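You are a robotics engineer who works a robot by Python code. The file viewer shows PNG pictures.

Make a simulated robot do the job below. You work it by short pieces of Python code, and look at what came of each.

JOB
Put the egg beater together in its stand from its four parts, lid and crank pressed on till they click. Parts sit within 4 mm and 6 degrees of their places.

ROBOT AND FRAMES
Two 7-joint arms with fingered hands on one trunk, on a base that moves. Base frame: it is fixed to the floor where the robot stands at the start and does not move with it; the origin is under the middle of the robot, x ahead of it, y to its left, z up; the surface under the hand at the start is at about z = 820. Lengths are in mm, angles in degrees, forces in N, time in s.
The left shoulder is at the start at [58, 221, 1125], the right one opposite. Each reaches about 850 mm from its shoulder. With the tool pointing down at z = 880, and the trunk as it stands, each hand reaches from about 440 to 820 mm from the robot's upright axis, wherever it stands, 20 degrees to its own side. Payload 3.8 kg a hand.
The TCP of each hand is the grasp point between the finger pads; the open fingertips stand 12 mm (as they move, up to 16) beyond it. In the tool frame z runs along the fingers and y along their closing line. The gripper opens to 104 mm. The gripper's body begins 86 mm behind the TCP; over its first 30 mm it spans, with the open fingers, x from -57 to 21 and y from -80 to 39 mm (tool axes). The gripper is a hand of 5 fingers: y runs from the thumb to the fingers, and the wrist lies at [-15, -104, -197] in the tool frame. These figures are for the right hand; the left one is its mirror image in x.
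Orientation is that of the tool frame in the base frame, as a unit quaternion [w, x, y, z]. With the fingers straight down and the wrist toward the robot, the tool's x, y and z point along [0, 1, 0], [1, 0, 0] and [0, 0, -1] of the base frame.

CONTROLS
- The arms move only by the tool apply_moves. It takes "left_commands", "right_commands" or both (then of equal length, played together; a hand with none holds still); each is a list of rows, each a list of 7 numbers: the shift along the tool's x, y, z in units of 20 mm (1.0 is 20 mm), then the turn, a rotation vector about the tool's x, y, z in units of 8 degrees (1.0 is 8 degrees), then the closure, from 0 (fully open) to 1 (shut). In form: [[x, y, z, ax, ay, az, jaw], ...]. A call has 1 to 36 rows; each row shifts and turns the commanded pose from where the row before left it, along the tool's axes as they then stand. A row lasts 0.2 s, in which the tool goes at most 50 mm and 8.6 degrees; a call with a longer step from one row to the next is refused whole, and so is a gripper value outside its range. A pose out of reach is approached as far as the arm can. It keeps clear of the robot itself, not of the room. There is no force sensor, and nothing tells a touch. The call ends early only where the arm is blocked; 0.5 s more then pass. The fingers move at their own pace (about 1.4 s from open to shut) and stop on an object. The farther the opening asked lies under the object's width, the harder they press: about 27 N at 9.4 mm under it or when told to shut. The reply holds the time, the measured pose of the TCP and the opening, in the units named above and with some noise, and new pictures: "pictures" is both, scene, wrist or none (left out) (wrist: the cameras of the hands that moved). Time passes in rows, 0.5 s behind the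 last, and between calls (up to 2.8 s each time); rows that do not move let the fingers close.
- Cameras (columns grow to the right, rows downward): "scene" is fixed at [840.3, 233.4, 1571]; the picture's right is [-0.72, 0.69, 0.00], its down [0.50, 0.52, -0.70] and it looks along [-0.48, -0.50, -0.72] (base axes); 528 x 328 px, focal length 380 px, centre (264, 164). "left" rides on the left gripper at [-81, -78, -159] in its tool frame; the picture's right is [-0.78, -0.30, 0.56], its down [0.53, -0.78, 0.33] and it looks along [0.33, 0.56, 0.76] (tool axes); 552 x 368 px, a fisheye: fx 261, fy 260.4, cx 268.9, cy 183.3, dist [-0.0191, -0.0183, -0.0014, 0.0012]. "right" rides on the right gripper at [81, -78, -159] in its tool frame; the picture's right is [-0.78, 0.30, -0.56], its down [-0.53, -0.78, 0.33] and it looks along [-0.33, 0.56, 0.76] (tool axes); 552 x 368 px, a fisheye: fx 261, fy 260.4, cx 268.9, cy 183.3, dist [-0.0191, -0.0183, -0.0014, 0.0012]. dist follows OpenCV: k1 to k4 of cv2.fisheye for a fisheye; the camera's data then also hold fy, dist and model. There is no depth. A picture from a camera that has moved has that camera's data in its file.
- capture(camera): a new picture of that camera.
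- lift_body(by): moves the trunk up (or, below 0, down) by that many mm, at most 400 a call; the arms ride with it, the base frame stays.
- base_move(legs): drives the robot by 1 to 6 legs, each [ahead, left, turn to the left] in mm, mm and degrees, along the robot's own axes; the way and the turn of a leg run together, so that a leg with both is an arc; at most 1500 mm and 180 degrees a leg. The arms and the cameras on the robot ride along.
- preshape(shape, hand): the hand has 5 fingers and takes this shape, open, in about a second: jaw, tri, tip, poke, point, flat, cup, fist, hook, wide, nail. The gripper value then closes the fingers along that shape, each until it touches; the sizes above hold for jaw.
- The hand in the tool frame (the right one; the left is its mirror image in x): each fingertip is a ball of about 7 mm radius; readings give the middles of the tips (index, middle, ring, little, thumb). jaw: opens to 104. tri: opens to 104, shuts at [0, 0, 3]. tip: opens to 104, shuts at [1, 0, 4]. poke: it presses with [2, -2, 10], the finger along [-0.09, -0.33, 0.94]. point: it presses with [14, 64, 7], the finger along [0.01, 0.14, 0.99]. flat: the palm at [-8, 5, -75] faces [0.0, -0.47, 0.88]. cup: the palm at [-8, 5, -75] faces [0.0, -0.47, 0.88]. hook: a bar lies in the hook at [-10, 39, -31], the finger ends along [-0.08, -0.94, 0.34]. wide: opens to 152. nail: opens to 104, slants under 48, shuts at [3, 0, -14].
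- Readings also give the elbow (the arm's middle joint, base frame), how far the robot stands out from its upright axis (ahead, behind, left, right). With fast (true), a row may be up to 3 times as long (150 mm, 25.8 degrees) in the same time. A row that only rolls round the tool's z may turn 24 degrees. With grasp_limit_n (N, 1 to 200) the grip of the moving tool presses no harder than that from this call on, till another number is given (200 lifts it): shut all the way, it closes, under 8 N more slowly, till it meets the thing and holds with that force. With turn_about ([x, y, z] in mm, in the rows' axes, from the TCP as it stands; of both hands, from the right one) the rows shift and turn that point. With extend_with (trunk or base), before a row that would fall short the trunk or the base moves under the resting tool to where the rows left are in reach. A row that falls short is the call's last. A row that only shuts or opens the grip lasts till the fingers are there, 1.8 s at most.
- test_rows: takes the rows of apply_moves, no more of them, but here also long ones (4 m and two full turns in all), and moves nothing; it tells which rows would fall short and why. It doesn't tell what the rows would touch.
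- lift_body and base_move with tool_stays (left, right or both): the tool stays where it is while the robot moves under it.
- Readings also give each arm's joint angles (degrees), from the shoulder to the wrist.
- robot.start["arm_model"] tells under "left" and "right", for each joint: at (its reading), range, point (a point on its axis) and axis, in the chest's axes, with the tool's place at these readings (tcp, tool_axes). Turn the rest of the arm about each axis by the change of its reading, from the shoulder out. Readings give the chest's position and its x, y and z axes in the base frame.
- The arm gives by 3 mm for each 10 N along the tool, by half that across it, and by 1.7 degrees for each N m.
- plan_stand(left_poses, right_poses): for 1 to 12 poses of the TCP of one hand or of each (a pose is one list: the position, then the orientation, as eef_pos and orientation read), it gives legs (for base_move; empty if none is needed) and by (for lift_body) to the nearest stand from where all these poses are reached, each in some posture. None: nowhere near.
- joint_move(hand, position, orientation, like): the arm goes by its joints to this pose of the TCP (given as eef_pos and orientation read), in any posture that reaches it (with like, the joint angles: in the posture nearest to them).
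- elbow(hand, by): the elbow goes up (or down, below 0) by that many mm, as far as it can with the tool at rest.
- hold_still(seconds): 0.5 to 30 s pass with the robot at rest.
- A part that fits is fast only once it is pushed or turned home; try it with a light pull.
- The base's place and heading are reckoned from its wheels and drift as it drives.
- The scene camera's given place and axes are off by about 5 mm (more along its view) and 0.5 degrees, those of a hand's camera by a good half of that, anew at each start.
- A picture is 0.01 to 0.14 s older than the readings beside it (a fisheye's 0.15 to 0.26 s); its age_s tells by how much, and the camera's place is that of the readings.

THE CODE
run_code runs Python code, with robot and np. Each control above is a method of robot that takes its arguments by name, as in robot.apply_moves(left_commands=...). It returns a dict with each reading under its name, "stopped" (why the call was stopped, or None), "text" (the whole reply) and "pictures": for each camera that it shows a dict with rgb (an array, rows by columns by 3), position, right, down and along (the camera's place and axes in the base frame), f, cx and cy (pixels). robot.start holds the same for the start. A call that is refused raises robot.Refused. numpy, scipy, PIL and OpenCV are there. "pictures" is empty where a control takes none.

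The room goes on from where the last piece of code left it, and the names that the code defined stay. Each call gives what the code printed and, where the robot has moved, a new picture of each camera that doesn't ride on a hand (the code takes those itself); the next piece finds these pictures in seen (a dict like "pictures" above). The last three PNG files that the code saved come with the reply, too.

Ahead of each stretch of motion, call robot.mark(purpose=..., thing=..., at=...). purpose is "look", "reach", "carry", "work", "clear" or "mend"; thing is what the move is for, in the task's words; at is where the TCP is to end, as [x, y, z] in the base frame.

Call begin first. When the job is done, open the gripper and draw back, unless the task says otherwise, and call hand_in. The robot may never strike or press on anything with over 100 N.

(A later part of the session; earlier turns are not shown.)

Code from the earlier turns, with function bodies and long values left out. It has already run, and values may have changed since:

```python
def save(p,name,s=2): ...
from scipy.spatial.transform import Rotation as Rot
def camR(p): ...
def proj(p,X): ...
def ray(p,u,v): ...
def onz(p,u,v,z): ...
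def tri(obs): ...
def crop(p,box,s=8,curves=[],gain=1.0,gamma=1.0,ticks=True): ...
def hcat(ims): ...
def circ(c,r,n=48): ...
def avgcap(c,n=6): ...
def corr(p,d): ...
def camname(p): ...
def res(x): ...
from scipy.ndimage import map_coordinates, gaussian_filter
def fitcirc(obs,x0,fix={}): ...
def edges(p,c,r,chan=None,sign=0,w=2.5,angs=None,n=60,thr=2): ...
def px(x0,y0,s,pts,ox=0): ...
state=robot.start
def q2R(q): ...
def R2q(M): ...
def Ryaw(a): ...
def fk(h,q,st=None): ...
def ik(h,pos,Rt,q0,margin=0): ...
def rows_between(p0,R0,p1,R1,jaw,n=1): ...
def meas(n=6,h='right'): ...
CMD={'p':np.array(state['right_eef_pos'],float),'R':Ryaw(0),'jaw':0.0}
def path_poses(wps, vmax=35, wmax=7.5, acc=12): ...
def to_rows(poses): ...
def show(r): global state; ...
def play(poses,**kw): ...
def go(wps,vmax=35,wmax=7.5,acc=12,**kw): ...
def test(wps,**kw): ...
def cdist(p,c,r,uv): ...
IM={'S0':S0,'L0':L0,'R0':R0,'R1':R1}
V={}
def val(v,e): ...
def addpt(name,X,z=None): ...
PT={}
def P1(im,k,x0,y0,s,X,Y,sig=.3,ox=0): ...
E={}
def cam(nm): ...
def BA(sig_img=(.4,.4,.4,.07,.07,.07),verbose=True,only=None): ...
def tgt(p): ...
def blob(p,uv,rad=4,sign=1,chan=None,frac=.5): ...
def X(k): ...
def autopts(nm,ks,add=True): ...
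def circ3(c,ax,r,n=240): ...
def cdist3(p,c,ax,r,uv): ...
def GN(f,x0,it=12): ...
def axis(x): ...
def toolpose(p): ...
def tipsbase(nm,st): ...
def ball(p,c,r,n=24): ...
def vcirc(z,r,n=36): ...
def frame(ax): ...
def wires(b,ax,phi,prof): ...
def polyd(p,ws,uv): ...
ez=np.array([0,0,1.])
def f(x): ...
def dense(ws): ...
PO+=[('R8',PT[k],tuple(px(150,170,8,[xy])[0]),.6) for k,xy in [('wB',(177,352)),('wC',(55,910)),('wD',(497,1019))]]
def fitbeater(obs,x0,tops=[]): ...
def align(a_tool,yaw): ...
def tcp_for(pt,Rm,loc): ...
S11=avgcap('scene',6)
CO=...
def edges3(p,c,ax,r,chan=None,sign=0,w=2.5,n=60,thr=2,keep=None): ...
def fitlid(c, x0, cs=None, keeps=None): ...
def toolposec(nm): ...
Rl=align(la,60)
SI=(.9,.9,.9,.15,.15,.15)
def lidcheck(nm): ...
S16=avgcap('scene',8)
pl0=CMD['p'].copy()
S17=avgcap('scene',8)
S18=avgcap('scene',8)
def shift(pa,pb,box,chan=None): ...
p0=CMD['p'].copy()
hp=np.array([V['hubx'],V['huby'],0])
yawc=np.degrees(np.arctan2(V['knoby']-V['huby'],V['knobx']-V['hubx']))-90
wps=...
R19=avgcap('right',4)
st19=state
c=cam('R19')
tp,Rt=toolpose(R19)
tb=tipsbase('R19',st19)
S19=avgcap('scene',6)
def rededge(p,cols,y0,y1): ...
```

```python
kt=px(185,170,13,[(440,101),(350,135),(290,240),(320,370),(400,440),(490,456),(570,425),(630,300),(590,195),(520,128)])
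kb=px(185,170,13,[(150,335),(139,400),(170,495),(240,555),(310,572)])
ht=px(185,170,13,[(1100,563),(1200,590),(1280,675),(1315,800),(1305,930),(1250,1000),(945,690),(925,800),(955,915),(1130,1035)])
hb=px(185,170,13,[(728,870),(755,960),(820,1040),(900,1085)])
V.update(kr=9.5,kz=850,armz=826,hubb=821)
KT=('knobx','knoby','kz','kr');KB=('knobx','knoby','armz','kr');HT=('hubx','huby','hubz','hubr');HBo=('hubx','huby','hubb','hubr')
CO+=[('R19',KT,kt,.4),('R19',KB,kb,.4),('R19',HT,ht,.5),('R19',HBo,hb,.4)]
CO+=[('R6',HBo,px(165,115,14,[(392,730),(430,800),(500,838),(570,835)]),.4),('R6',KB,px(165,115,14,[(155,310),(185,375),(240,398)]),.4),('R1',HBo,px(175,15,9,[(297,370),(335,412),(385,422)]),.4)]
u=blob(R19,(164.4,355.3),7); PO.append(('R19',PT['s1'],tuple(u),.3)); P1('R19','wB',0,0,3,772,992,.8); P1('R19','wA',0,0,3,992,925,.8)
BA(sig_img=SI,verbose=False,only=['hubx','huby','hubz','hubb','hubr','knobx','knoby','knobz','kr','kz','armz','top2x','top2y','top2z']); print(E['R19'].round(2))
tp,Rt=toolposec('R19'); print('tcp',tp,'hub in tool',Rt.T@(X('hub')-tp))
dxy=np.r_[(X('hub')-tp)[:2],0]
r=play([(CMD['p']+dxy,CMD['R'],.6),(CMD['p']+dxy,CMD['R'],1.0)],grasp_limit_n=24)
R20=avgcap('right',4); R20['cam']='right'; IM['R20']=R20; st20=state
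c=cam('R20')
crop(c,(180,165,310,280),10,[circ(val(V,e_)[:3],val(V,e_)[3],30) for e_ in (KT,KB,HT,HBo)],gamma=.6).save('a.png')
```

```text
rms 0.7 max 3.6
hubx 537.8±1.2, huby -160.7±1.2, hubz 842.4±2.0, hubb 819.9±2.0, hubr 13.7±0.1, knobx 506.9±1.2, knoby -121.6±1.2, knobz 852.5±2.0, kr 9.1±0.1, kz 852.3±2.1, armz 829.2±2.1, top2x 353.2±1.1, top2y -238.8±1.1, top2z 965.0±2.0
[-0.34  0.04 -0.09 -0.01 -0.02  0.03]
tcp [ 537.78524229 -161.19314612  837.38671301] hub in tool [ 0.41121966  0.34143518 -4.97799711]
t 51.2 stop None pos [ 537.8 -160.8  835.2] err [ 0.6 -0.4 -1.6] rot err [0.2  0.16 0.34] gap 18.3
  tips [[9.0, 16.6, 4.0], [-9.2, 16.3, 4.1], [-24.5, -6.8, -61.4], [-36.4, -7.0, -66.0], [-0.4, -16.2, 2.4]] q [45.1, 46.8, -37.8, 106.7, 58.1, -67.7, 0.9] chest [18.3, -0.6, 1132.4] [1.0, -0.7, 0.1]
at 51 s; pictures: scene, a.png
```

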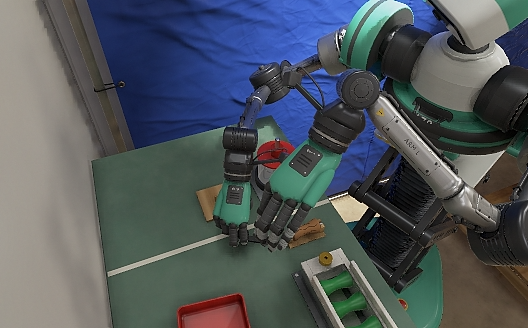

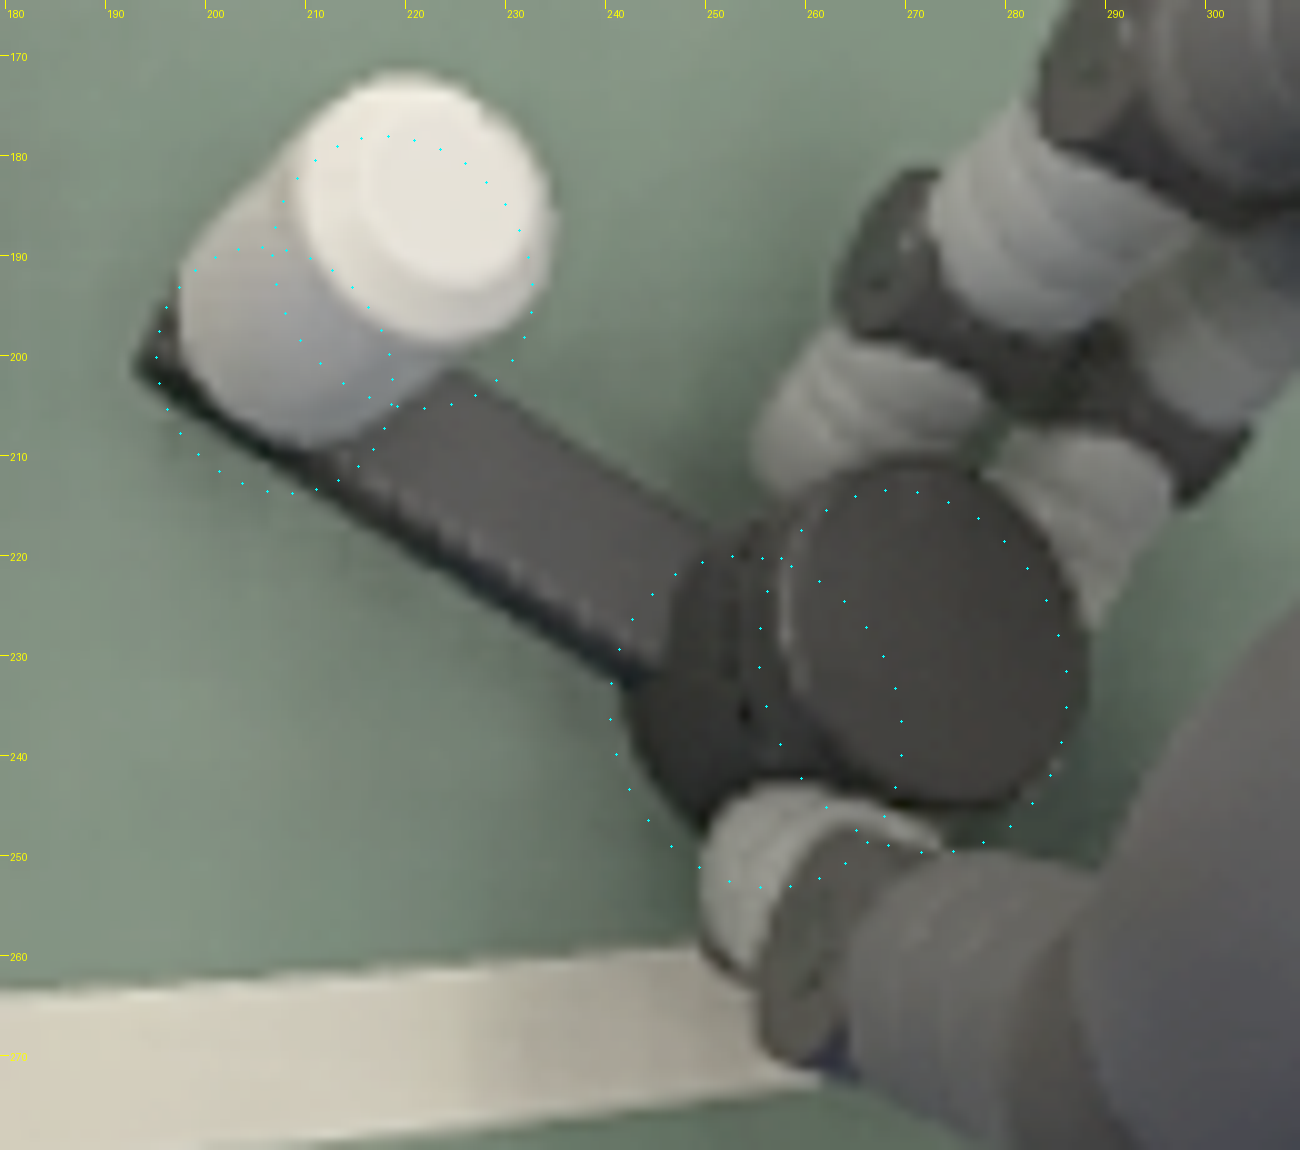

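```python
robot.mark(purpose='carry',thing='crank of the egg beater',at=[353,-239,965])
p0=CMD['p'].copy()
OFF=np.array([.8,.4,.3])
T2=np.array([V['top2x'],V['top2y'],0])
ct=np.array([0,2.0,17.0])
Rk=Ryaw(60)
wps=[(p0+[-2,-1,45],CMD['R'],1),((490,-181,960),Ryaw(46),1),((400,-219,1015),Ryaw(57),1),(tcp_for(T2+[0,0,997],Rk,ct),Rk,1)]
r=go(wps,vmax=28,acc=8)
c,tp,Rt=lidcheck('R21')
crop(c,(170,160,310,300),9,[circ(X('top2'),6,20),circ(T2+[0,0,938],16.2,30),circ(T2+[0,0,915.4],50.3,60)],gamma=.6).save('a.png')
S21=avgcap('scene',6);S21['cam']='scene';IM['S21']=S21
crop(cam('S21'),(245,100,315,180),12,[[X('top2')]],gamma=.7).save('b.png')
```

```text
t 54.6 stop None pos [ 350.3 -240.9 1013.3] err [-1.1 -0.  -0.4] rot err [ 0.11 -0.03  0.2 ] gap 17.2
  tips [[8.8, 17.6, 4.7], [-9.4, 15.1, 4.1], [-25.3, -4.2, -66.3], [-36.6, -5.1, -71.2], [1.0, -17.5, 2.7]] q [11.5, 67.6, 23.9, 135.3, 102.7, -88.3, -15.5] chest [18.1, -0.5, 1133.0] [1.0, -0.7, 0.1]
['s2', 's4', 's3'] [ 0.47 -0.21  0.05 -0.06  0.15  0.17]
tcp [ 351.06 -240.78 1013.51]
at 55 s; pictures: scene, a.png, b.png
```

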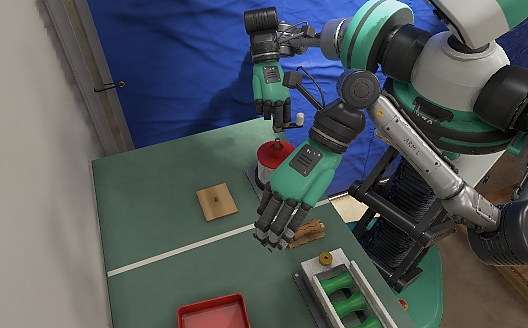

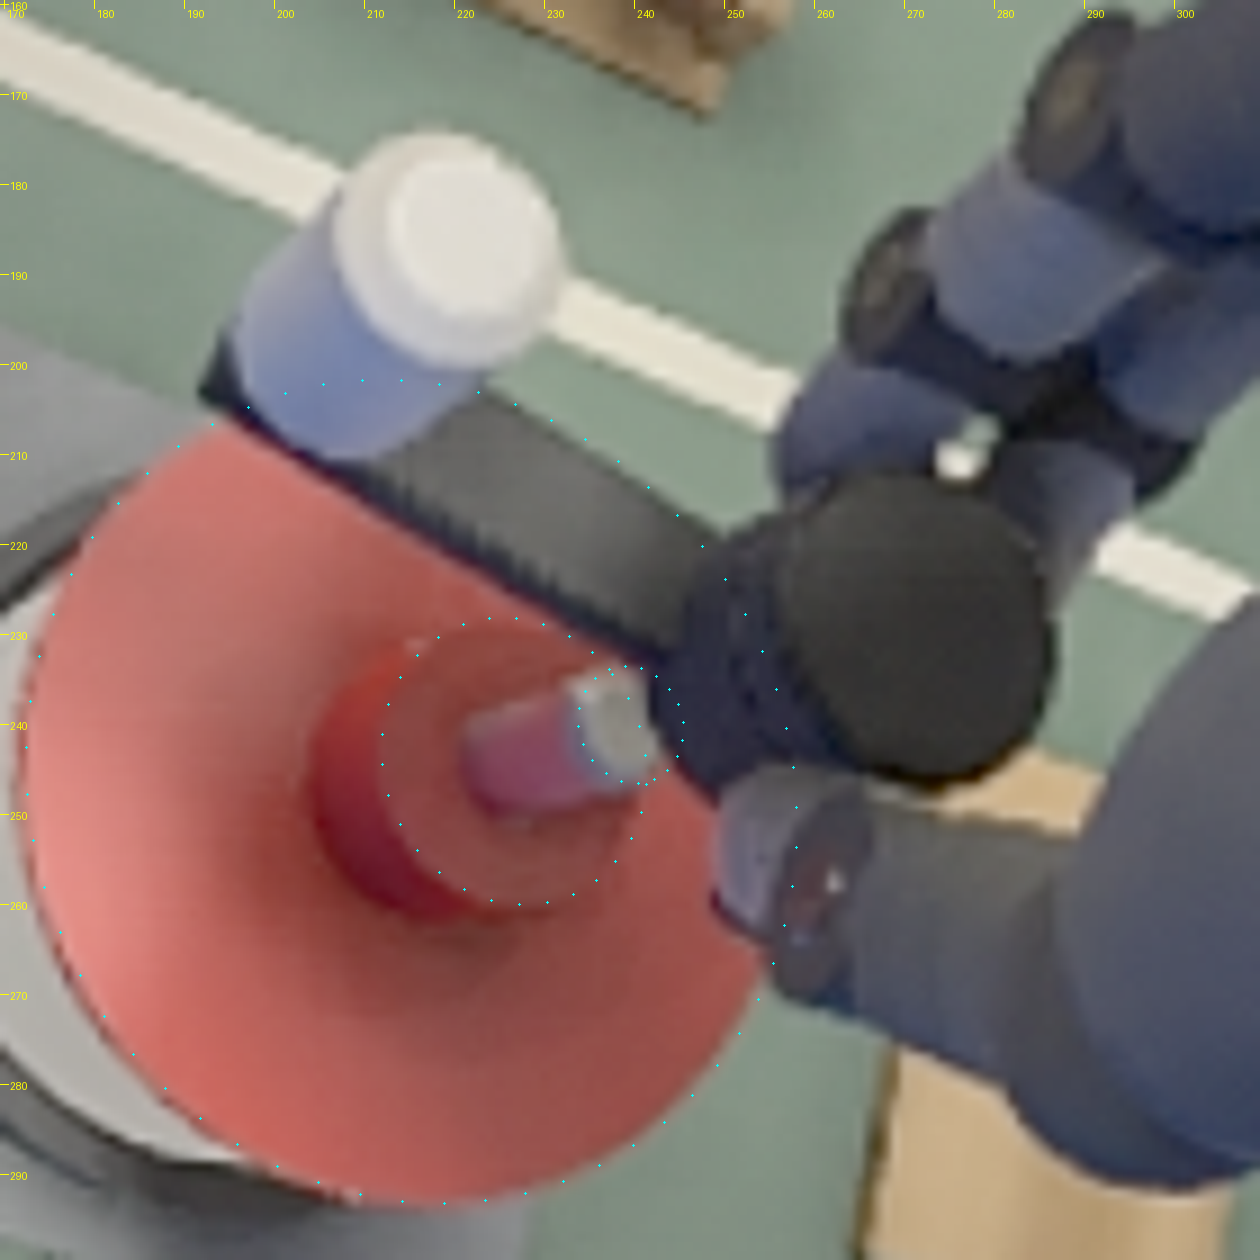

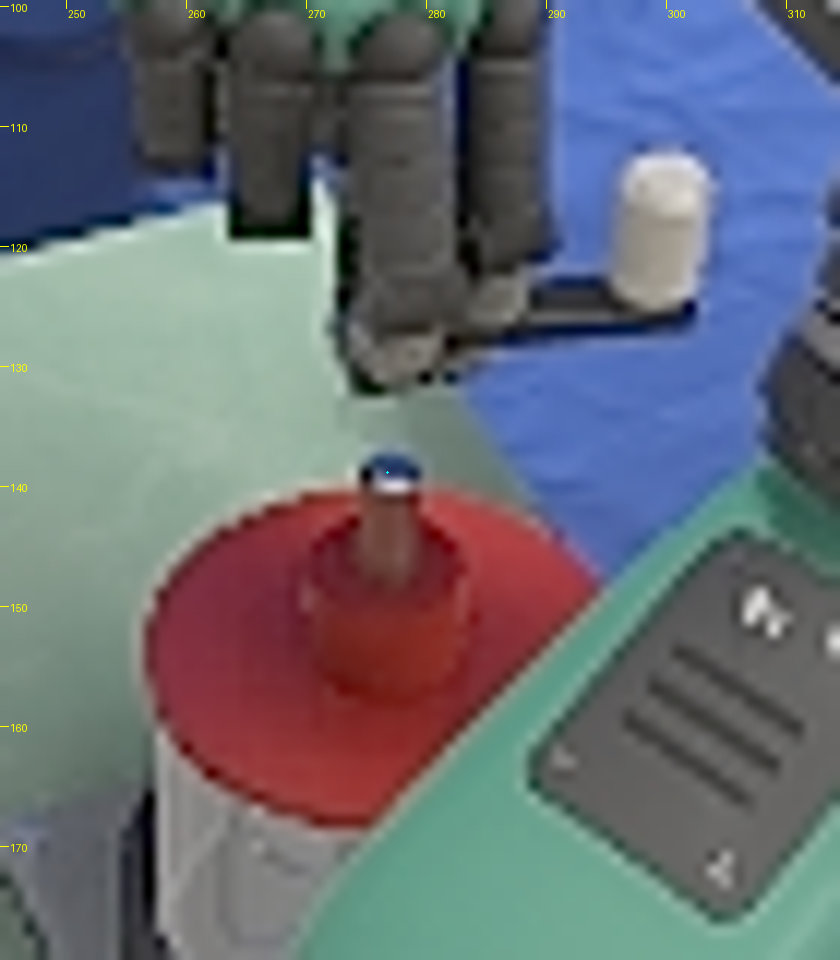

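```python
KD=np.hypot(V['knobx']-V['hubx'],V['knoby']-V['huby']); zb=V['hubb']
def crankF(x):
    a=axis(x[3:5]); F=frame(a); d=F@[np.cos(np.radians(x[5])),np.sin(np.radians(x[5])),0]; b=x[:3]
    return a,{'KT':(b+d*KD+a*(V['kz']-zb),V['kr']),'KB':(b+d*KD+a*(V['armz']-zb),V['kr']),'HT':(b+a*(V['hubz']-zb),V['hubr']),'HB':(b,V['hubr'])}
def fitcrank(obs,x0):
    def f(x):
        a,C=crankF(x); return np.concatenate([cdist3(c,C[k][0],a,C[k][1],uv)/sg for c,k,uv,sg in obs])
    x,sd,rr=GN(f,x0); print('crank',x.round(2),sd.round(2),rr.std().round(2)); return x
c=cam('R21'); cs=cam('S21')
o21=[(c,'KT',px(170,160,9,[(435,129),(370,150),(334,225),(360,305),(410,352),(465,368),(530,345),(565,270),(545,200),(495,148)]),.4),
(c,'KB',px(170,160,9,[(237,350),(255,405),(300,447),(350,461)]),.4),
(c,'HT',px(170,160,9,[(900,465),(980,492),(1035,565),(1055,665),(1030,745),(985,778),(930,790),(783,610),(795,520),(815,710)]),.5),
(c,'HB',px(170,160,9,[(646,680),(660,735),(690,778),(712,800)]),.4)]
os21=[(cs,'KT',px(245,100,12,[(665,151),(622,185),(665,217),(710,185),(635,160),(698,162)]),.5),(cs,'KB',px(245,100,12,[(612,280),(655,310),(695,290)]),.5)]
tp,Rt=toolposec('R21')
for ob in (o21,o21+os21):
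    x=fitcrank(ob,[*(tp+Rt@ct),0,0,150]); a,C=crankF(x); print('tool',(Rt.T@(x[:3]-tp)).round(2),np.degrees(Rt.T@a).round(2))
X21=x
# shaft top and lid as now
es=px(170,160,9,[(566,715),(575,685),(580,760),(610,790),(640,792),(605,667)])
sh=GN(lambda y:np.r_[cdist3(c,y-[0,0,1],ez,6,es)/.4,(proj(cs,y)[0]-px(245,100,12,[(391,473)])[0])/.4,(y[2]-965.5)/1],X('top2'))
print('shaft',sh[0].round(2),sh[1].round(2),X('top2'))
ed=edges3(c,T2+[0,0,915.4],ez,V['lidr'],[1,-1,0],-1,2.5,90,8,keep=lambda q:(q[0]<190 and q[1]>210) or q[1]>272)
eb=edges3(c,T2+[0,0,915.4],ez,V['bossr'],[1,0,0],1,2.5,40,3,keep=lambda q:q[0]<214)
e2=edges3(cs,T2+[0,0,915.4],ez,V['lidr'],[1,-1,0],-1,2,60,8,keep=lambda q:q[1]<156 and q[0]<293 and not 273<q[0]<281)
ld=GN(lambda y:np.r_[cdist3(c,y,ez,V['lidr'],ed)/.5,cdist3(c,y,ez,V['bossr'],eb)/.5,cdist3(cs,y,ez,V['lidr'],e2)/.5],T2+[0,0,915]); print('lid',ld[0].round(2),ld[1].round(2))
hcat([crop(c,(180,165,300,270),9,[circ3(cc,a,rr_,30) for cc,rr_ in C.values()]+[circ(sh[0]-[0,0,1],6,16)],gamma=.6),crop(cs,(265,105,310,145),14,[circ3(cc,a,rr_,20) for cc,rr_ in C.values()],gamma=.7)]).save('a.png')
```

```text
crank [ 351.32 -239.91  997.14   -1.28    2.97  148.32] [0.38 0.27 0.54 0.41 0.62 0.34] 0.49
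tool [ 0.24  0.83 16.37] [  2.5    2.15 -57.2 ]
crank [ 350.81 -239.83  997.8    -1.02    2.49  148.58] [0.22 0.26 0.35 0.36 0.52 0.29] 0.58
tool [ 0.72  0.64 15.71] [  2.04   1.86 -57.23]
shaft [ 352.16 -239.05  965.09] [0.41 0.22 0.68] [ 353.21976152 -238.7546001   964.99652397]
lid [ 352.32 -238.96  915.03] [0.13 0.1  0.35]
at 55 s; pictures: a.png
```

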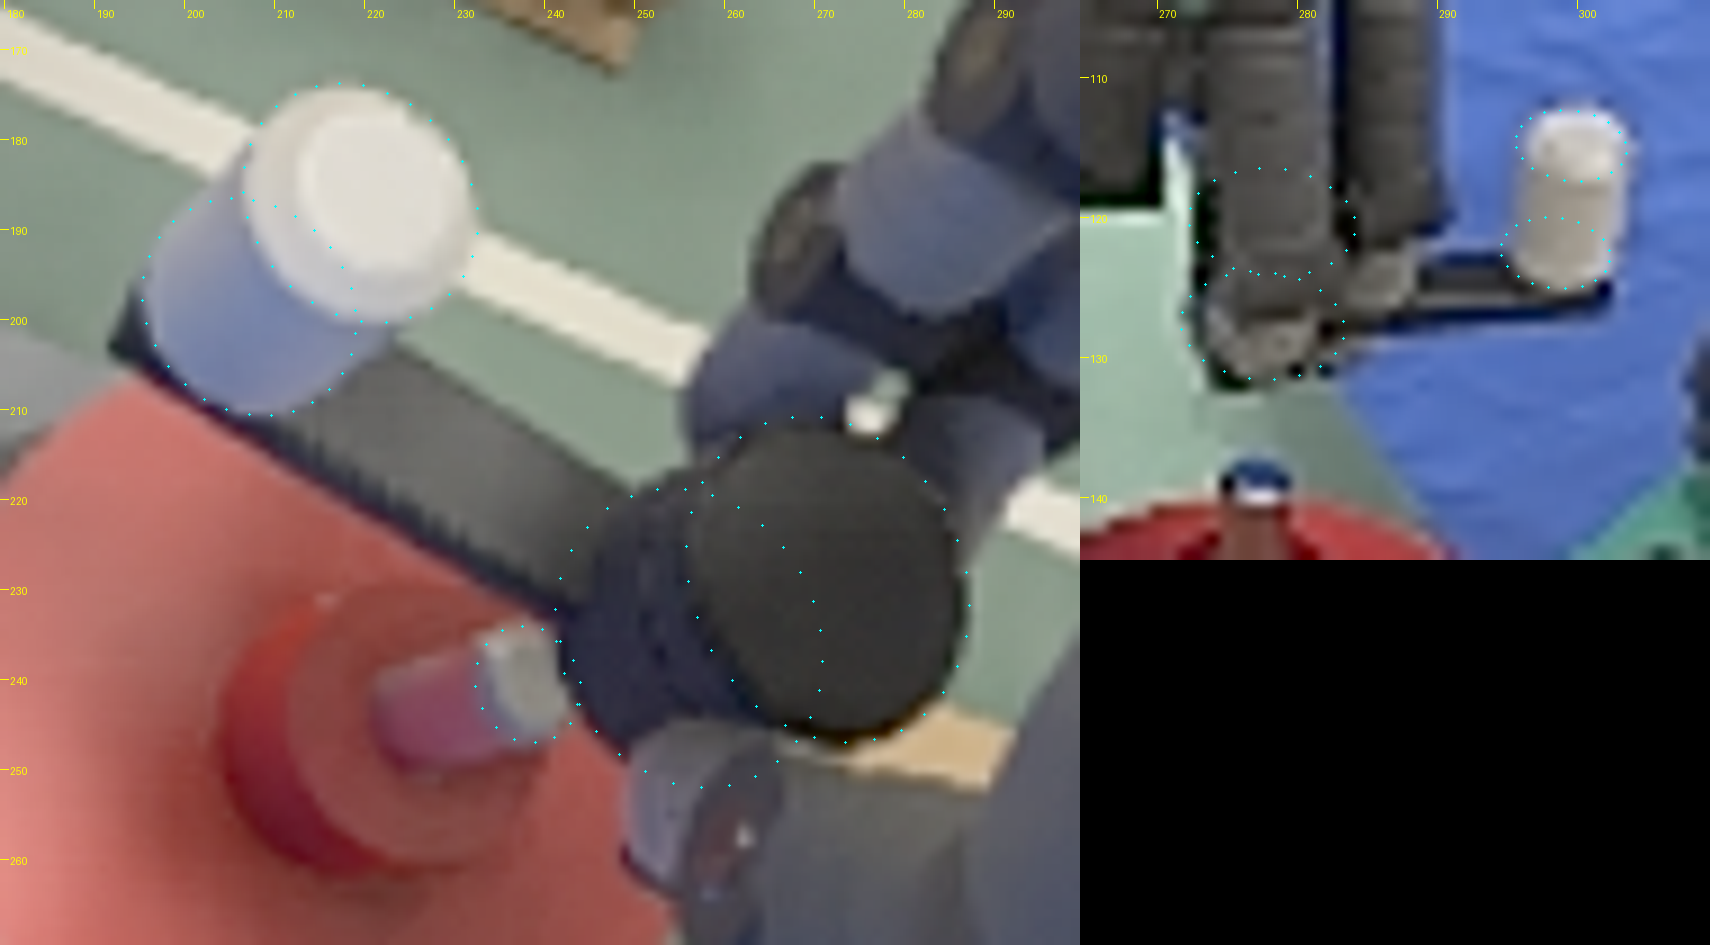

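```python
b_now=np.array([351.0,-239.85,997.5]); a_now=axis([-1.1,2.7])
ct=Rt.T@(b_now-tp); ca=Rt.T@a_now
Rk=Rot.from_rotvec(np.cross(a_now,ez)).as_matrix()@CMD['R']; pb=CMD['p']+CMD['R']@ct
shf=np.array([1.3,.85,0])
r=go([(pb+shf+[0,0,-20]-Rk@ct,Rk,1),(pb+shf+[0,0,-40]-Rk@ct,Rk,1)],vmax=7,acc=2.5)
c,tp,Rt=lidcheck('R22')
def crankpred(tp,Rt):
    a=Rt@ca; return np.r_[tp+Rt@ct,np.degrees(np.arctan(a[0]/a[2])),np.degrees(np.arctan(a[1]/a[2])),X21[5]]
xp=crankpred(tp,Rt); print(xp.round(2)); a,C=crankF(xp)
S22=avgcap('scene',6);S22['cam']='scene';IM['S22']=S22
hcat([crop(c,(180,165,300,280),8,[circ3(cc,a,rr_,30) for cc,rr_ in C.values()]+[circ([352.3,-239,937.6],16.2,30)],gamma=.6),crop(S22,(255,110,315,175),12,gamma=.7)]).save('a.png')
```

```text
t 56.6 stop None pos [ 353.6 -240.7  973.9] err [0.6 0.1 0.3] rot err [0.02 0.19 0.21] gap 18.5
  tips [[9.5, 17.7, 4.5], [-9.4, 15.1, 4.1], [-25.3, -4.2, -66.3], [-36.6, -5.1, -71.2], [-0.3, -17.5, 2.9]] q [4.7, 61.2, 24.1, 135.2, 97.7, -87.5, -19.7] chest [18.1, -0.6, 1133.0] [1.0, -0.7, 0.1]
['s2', 's4'] [-0.1   0.    0.25  0.01 -0.01 -0.02]
tcp [ 353.83 -240.82  974.29]
[ 353.4  -239.2   958.34    0.19    0.21  148.58]
at 57 s; pictures: scene, a.png
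```

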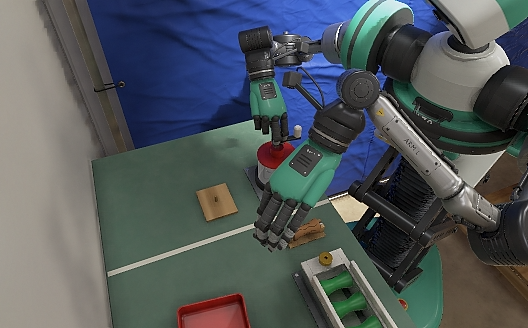

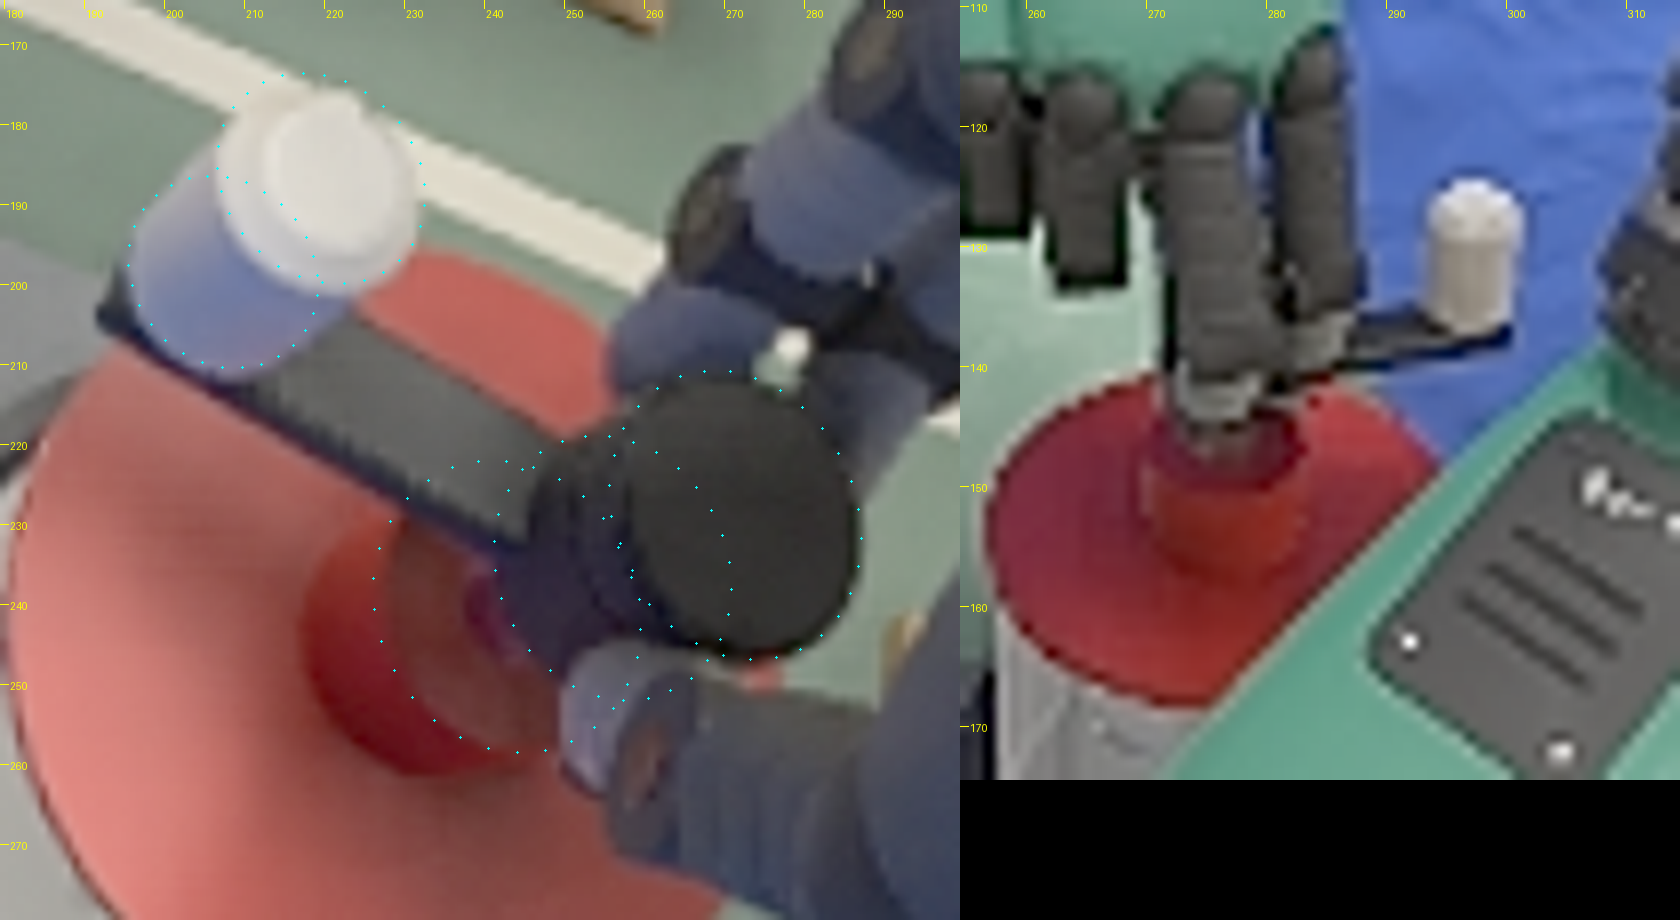

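```python
robot.mark(purpose='work',thing='crank of the egg beater',at=[353.5,-240.7,962])
pc0=CMD['p'].copy()
r=go([(pc0+[-.2,0,-14],Rk,1)],vmax=3.5,acc=2)
def crankview(nm):
    c,tp,Rt=lidcheck(nm)
    xp=crankpred(tp,Rt); print(xp.round(2)); a,C=crankF(xp)
    s=avgcap('scene',6);s['cam']='scene';IM['S'+nm[1:]]=s
    hcat([crop(c,(180,165,300,280),8,[circ3(cc,a,rr_,30) for cc,rr_ in C.values()]+[circ([352.6,-239,937.6],16.2,30)],gamma=.6),crop(s,(255,110,315,175),12,gamma=.7)]).save('a.png')
crankview('R23')
```

```text
t 57.9 stop None pos [ 354.3 -239.8  963.8] err [1.5 1.  4.2] rot err [ 0.04 -0.18  0.2 ] gap 19.1
  tips [[8.7, 15.6, 4.3], [-8.6, 14.9, 3.0], [-25.3, -4.2, -66.3], [-36.6, -5.1, -71.2], [0.3, -18.2, 2.6]] q [2.9, 59.8, 24.3, 135.4, 96.1, -87.1, -20.9] chest [18.6, 0.4, 1132.7] [1.0, -0.7, 0.1]
['s2', 's4'] [-0.1   0.14 -0.32 -0.02 -0.03 -0.01]
tcp [ 353.61 -240.35  963.99]
[ 353.25 -238.67  948.05   -0.03    0.    148.58]
at 58 s; pictures: scene, a.png
```

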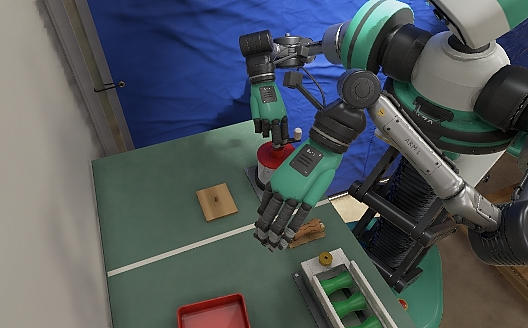

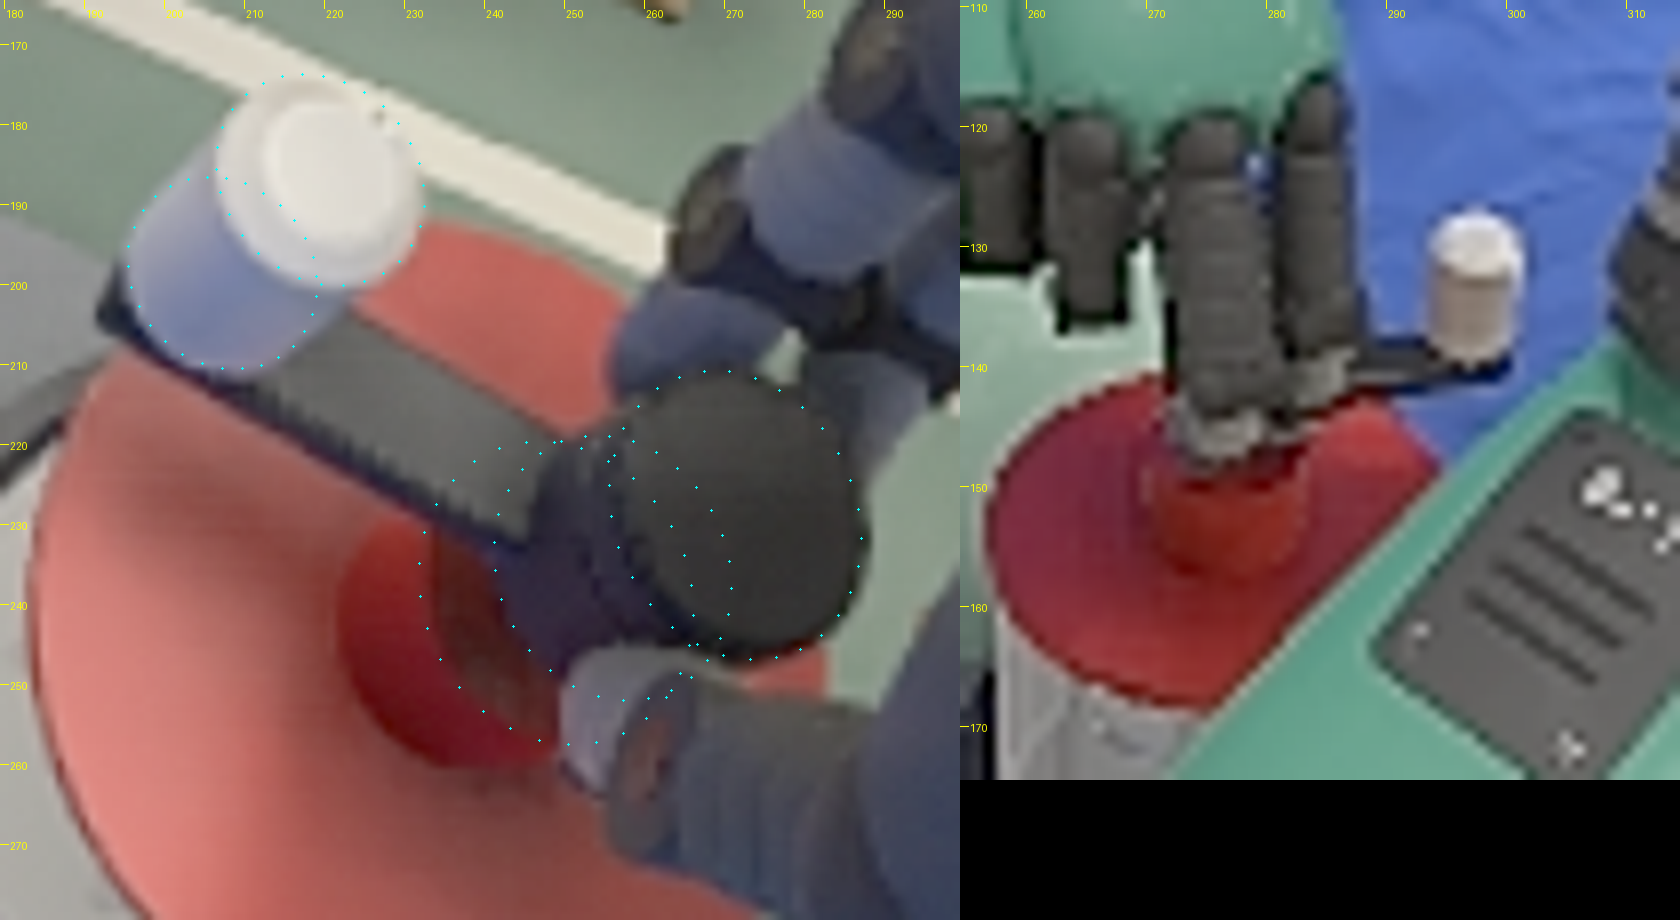

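```python
r=go([(pc0+[-.4,-.1,-22],Rk,1)],vmax=3,acc=2)
crankview('R24')
print('scene knob 23->24',shift(IM['S23'],IM['S24'],(290,124,305,143)))
for nm,box,ch in [('knob',(190,172,235,212),None),('lid edge',(180,215,200,280),[1,-1,0]),('boss',(218,232,236,262),[1,0,0])]: print(nm,shift(IM['R23'],IM['R24'],box,ch))
```

```text
t 59.1 stop None pos [ 352.4 -240.6  962.1] err [-0.2  0.3 10.5] rot err [ 0.25 -0.7  -0.04] gap 19.1
  tips [[8.7, 15.6, 4.3], [-8.6, 14.9, 3.0], [-25.3, -4.2, -66.3], [-36.6, -5.1, -71.2], [-0.1, -17.7, 2.1]] q [2.1, 59.0, 24.8, 135.5, 95.5, -86.8, -21.6] chest [16.1, 1.6, 1132.6] [1.0, -0.7, 0.1]
['s2', 's4'] [-0.33  0.25 -0.39 -0.05 -0.06  0.01]
tcp [ 353.89 -240.41  962.35]
[ 353.64 -238.72  946.4    -0.44   -0.02  148.58]
scene knob 23->24 [0.99 0.   0.  ]
knob [ 0.98  0.7  -0.5 ]
lid edge [ 1.   0.  -0.4]
boss [ 0.99  0.3  -0.3 ]
at 59 s; pictures: scene, a.png
```

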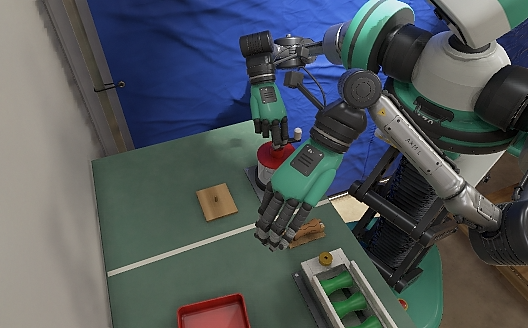

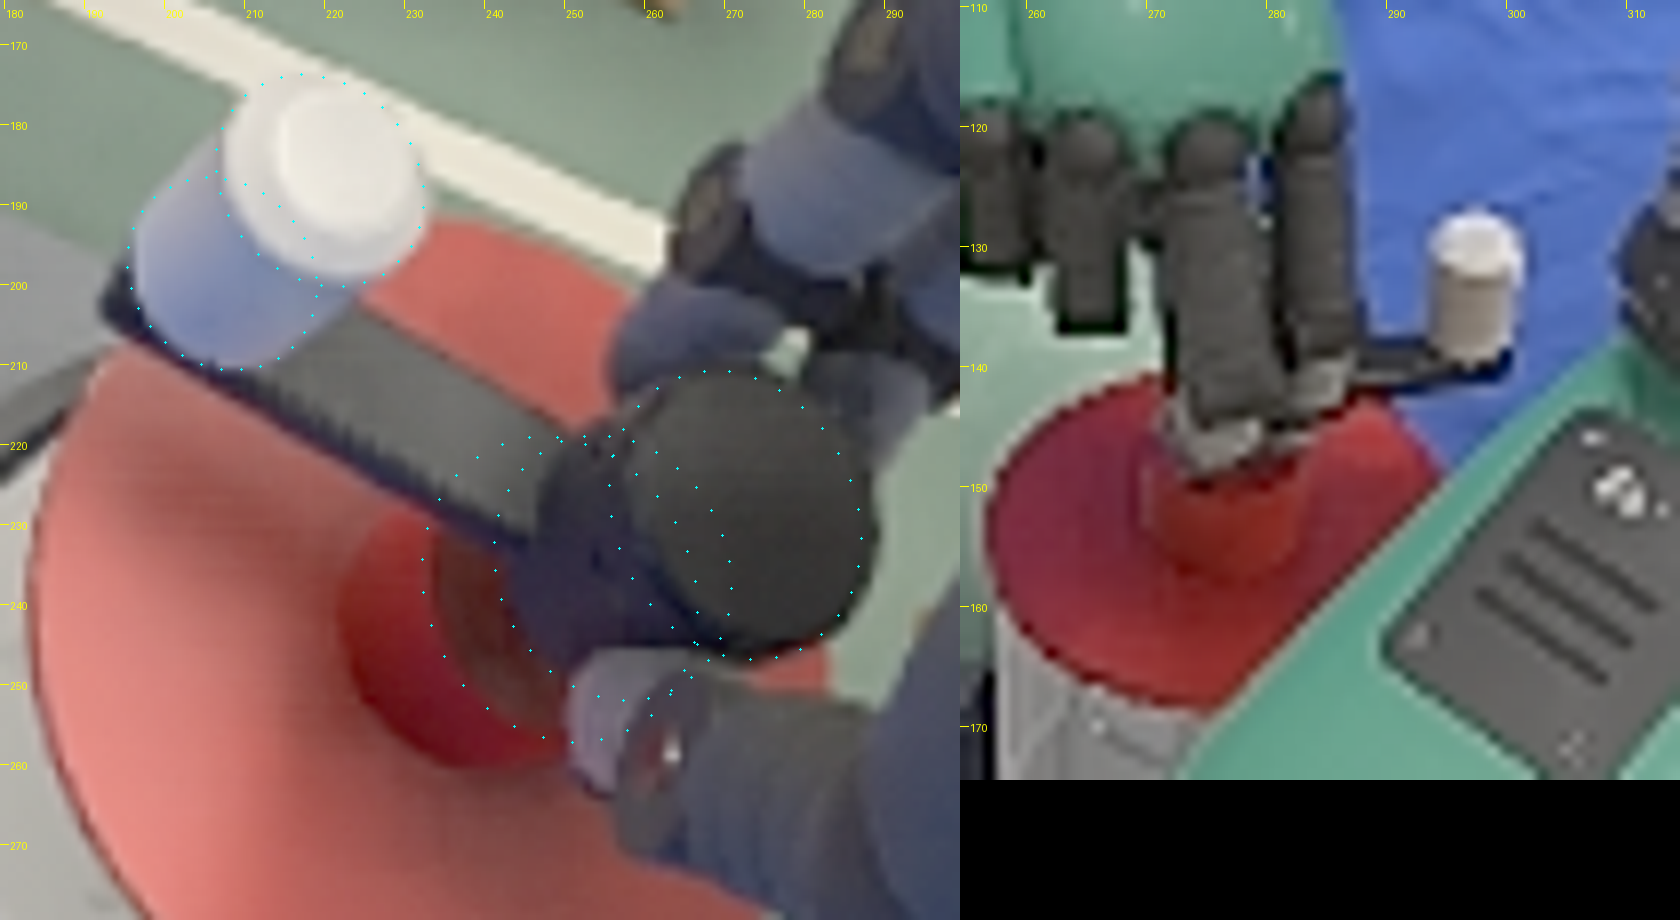

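```python
r=go([(pc0+[-.4,-.1,-2.5],Rk,1)],vmax=6,acc=3)
crankview('R25')
print('scene knob',shift(IM['S24'],IM['S25'],(290,124,305,143)),'lid',shift(IM['S24'],IM['S25'],(254,146,268,166),[1,-1,0]))
hcat([crop(IM[n],(252,155,282,190),24,gain=1.6,gamma=1.6) for n in ('S24','S25')]).save('b.png')
hcat([crop(IM[n],(160,215,225,300),11,gain=1.3,gamma=2) for n in ('R24','R25')]).save('c.png')
```

```text
t 60.4 stop None pos [ 353.3 -239.6  969.9] err [ 0.7  1.3 -1.2] rot err [-0.12  0.11  0.1 ] gap 17.5
  tips [[10.0, 17.2, 3.5], [-9.2, 13.8, 3.0], [-25.3, -4.2, -66.3], [-36.6, -5.1, -71.2], [-1.8, -18.1, 3.3]] q [4.2, 60.7, 24.1, 135.2, 97.1, -87.4, -20.1] chest [17.9, -0.4, 1133.5] [1.0, -0.7, 0.1]
['s2', 's4'] [ 0.13  0.3   0.25 -0.05  0.04 -0.01]
tcp [ 353.59 -240.36  971.09]
[ 353.17 -238.73  955.14    0.14    0.17  148.58]
scene knob [ 0.94  0.3  -1.7 ] lid [ 1.  -0.1  0. ]
at 60 s; pictures: scene, a.png, b.png, c.png
```

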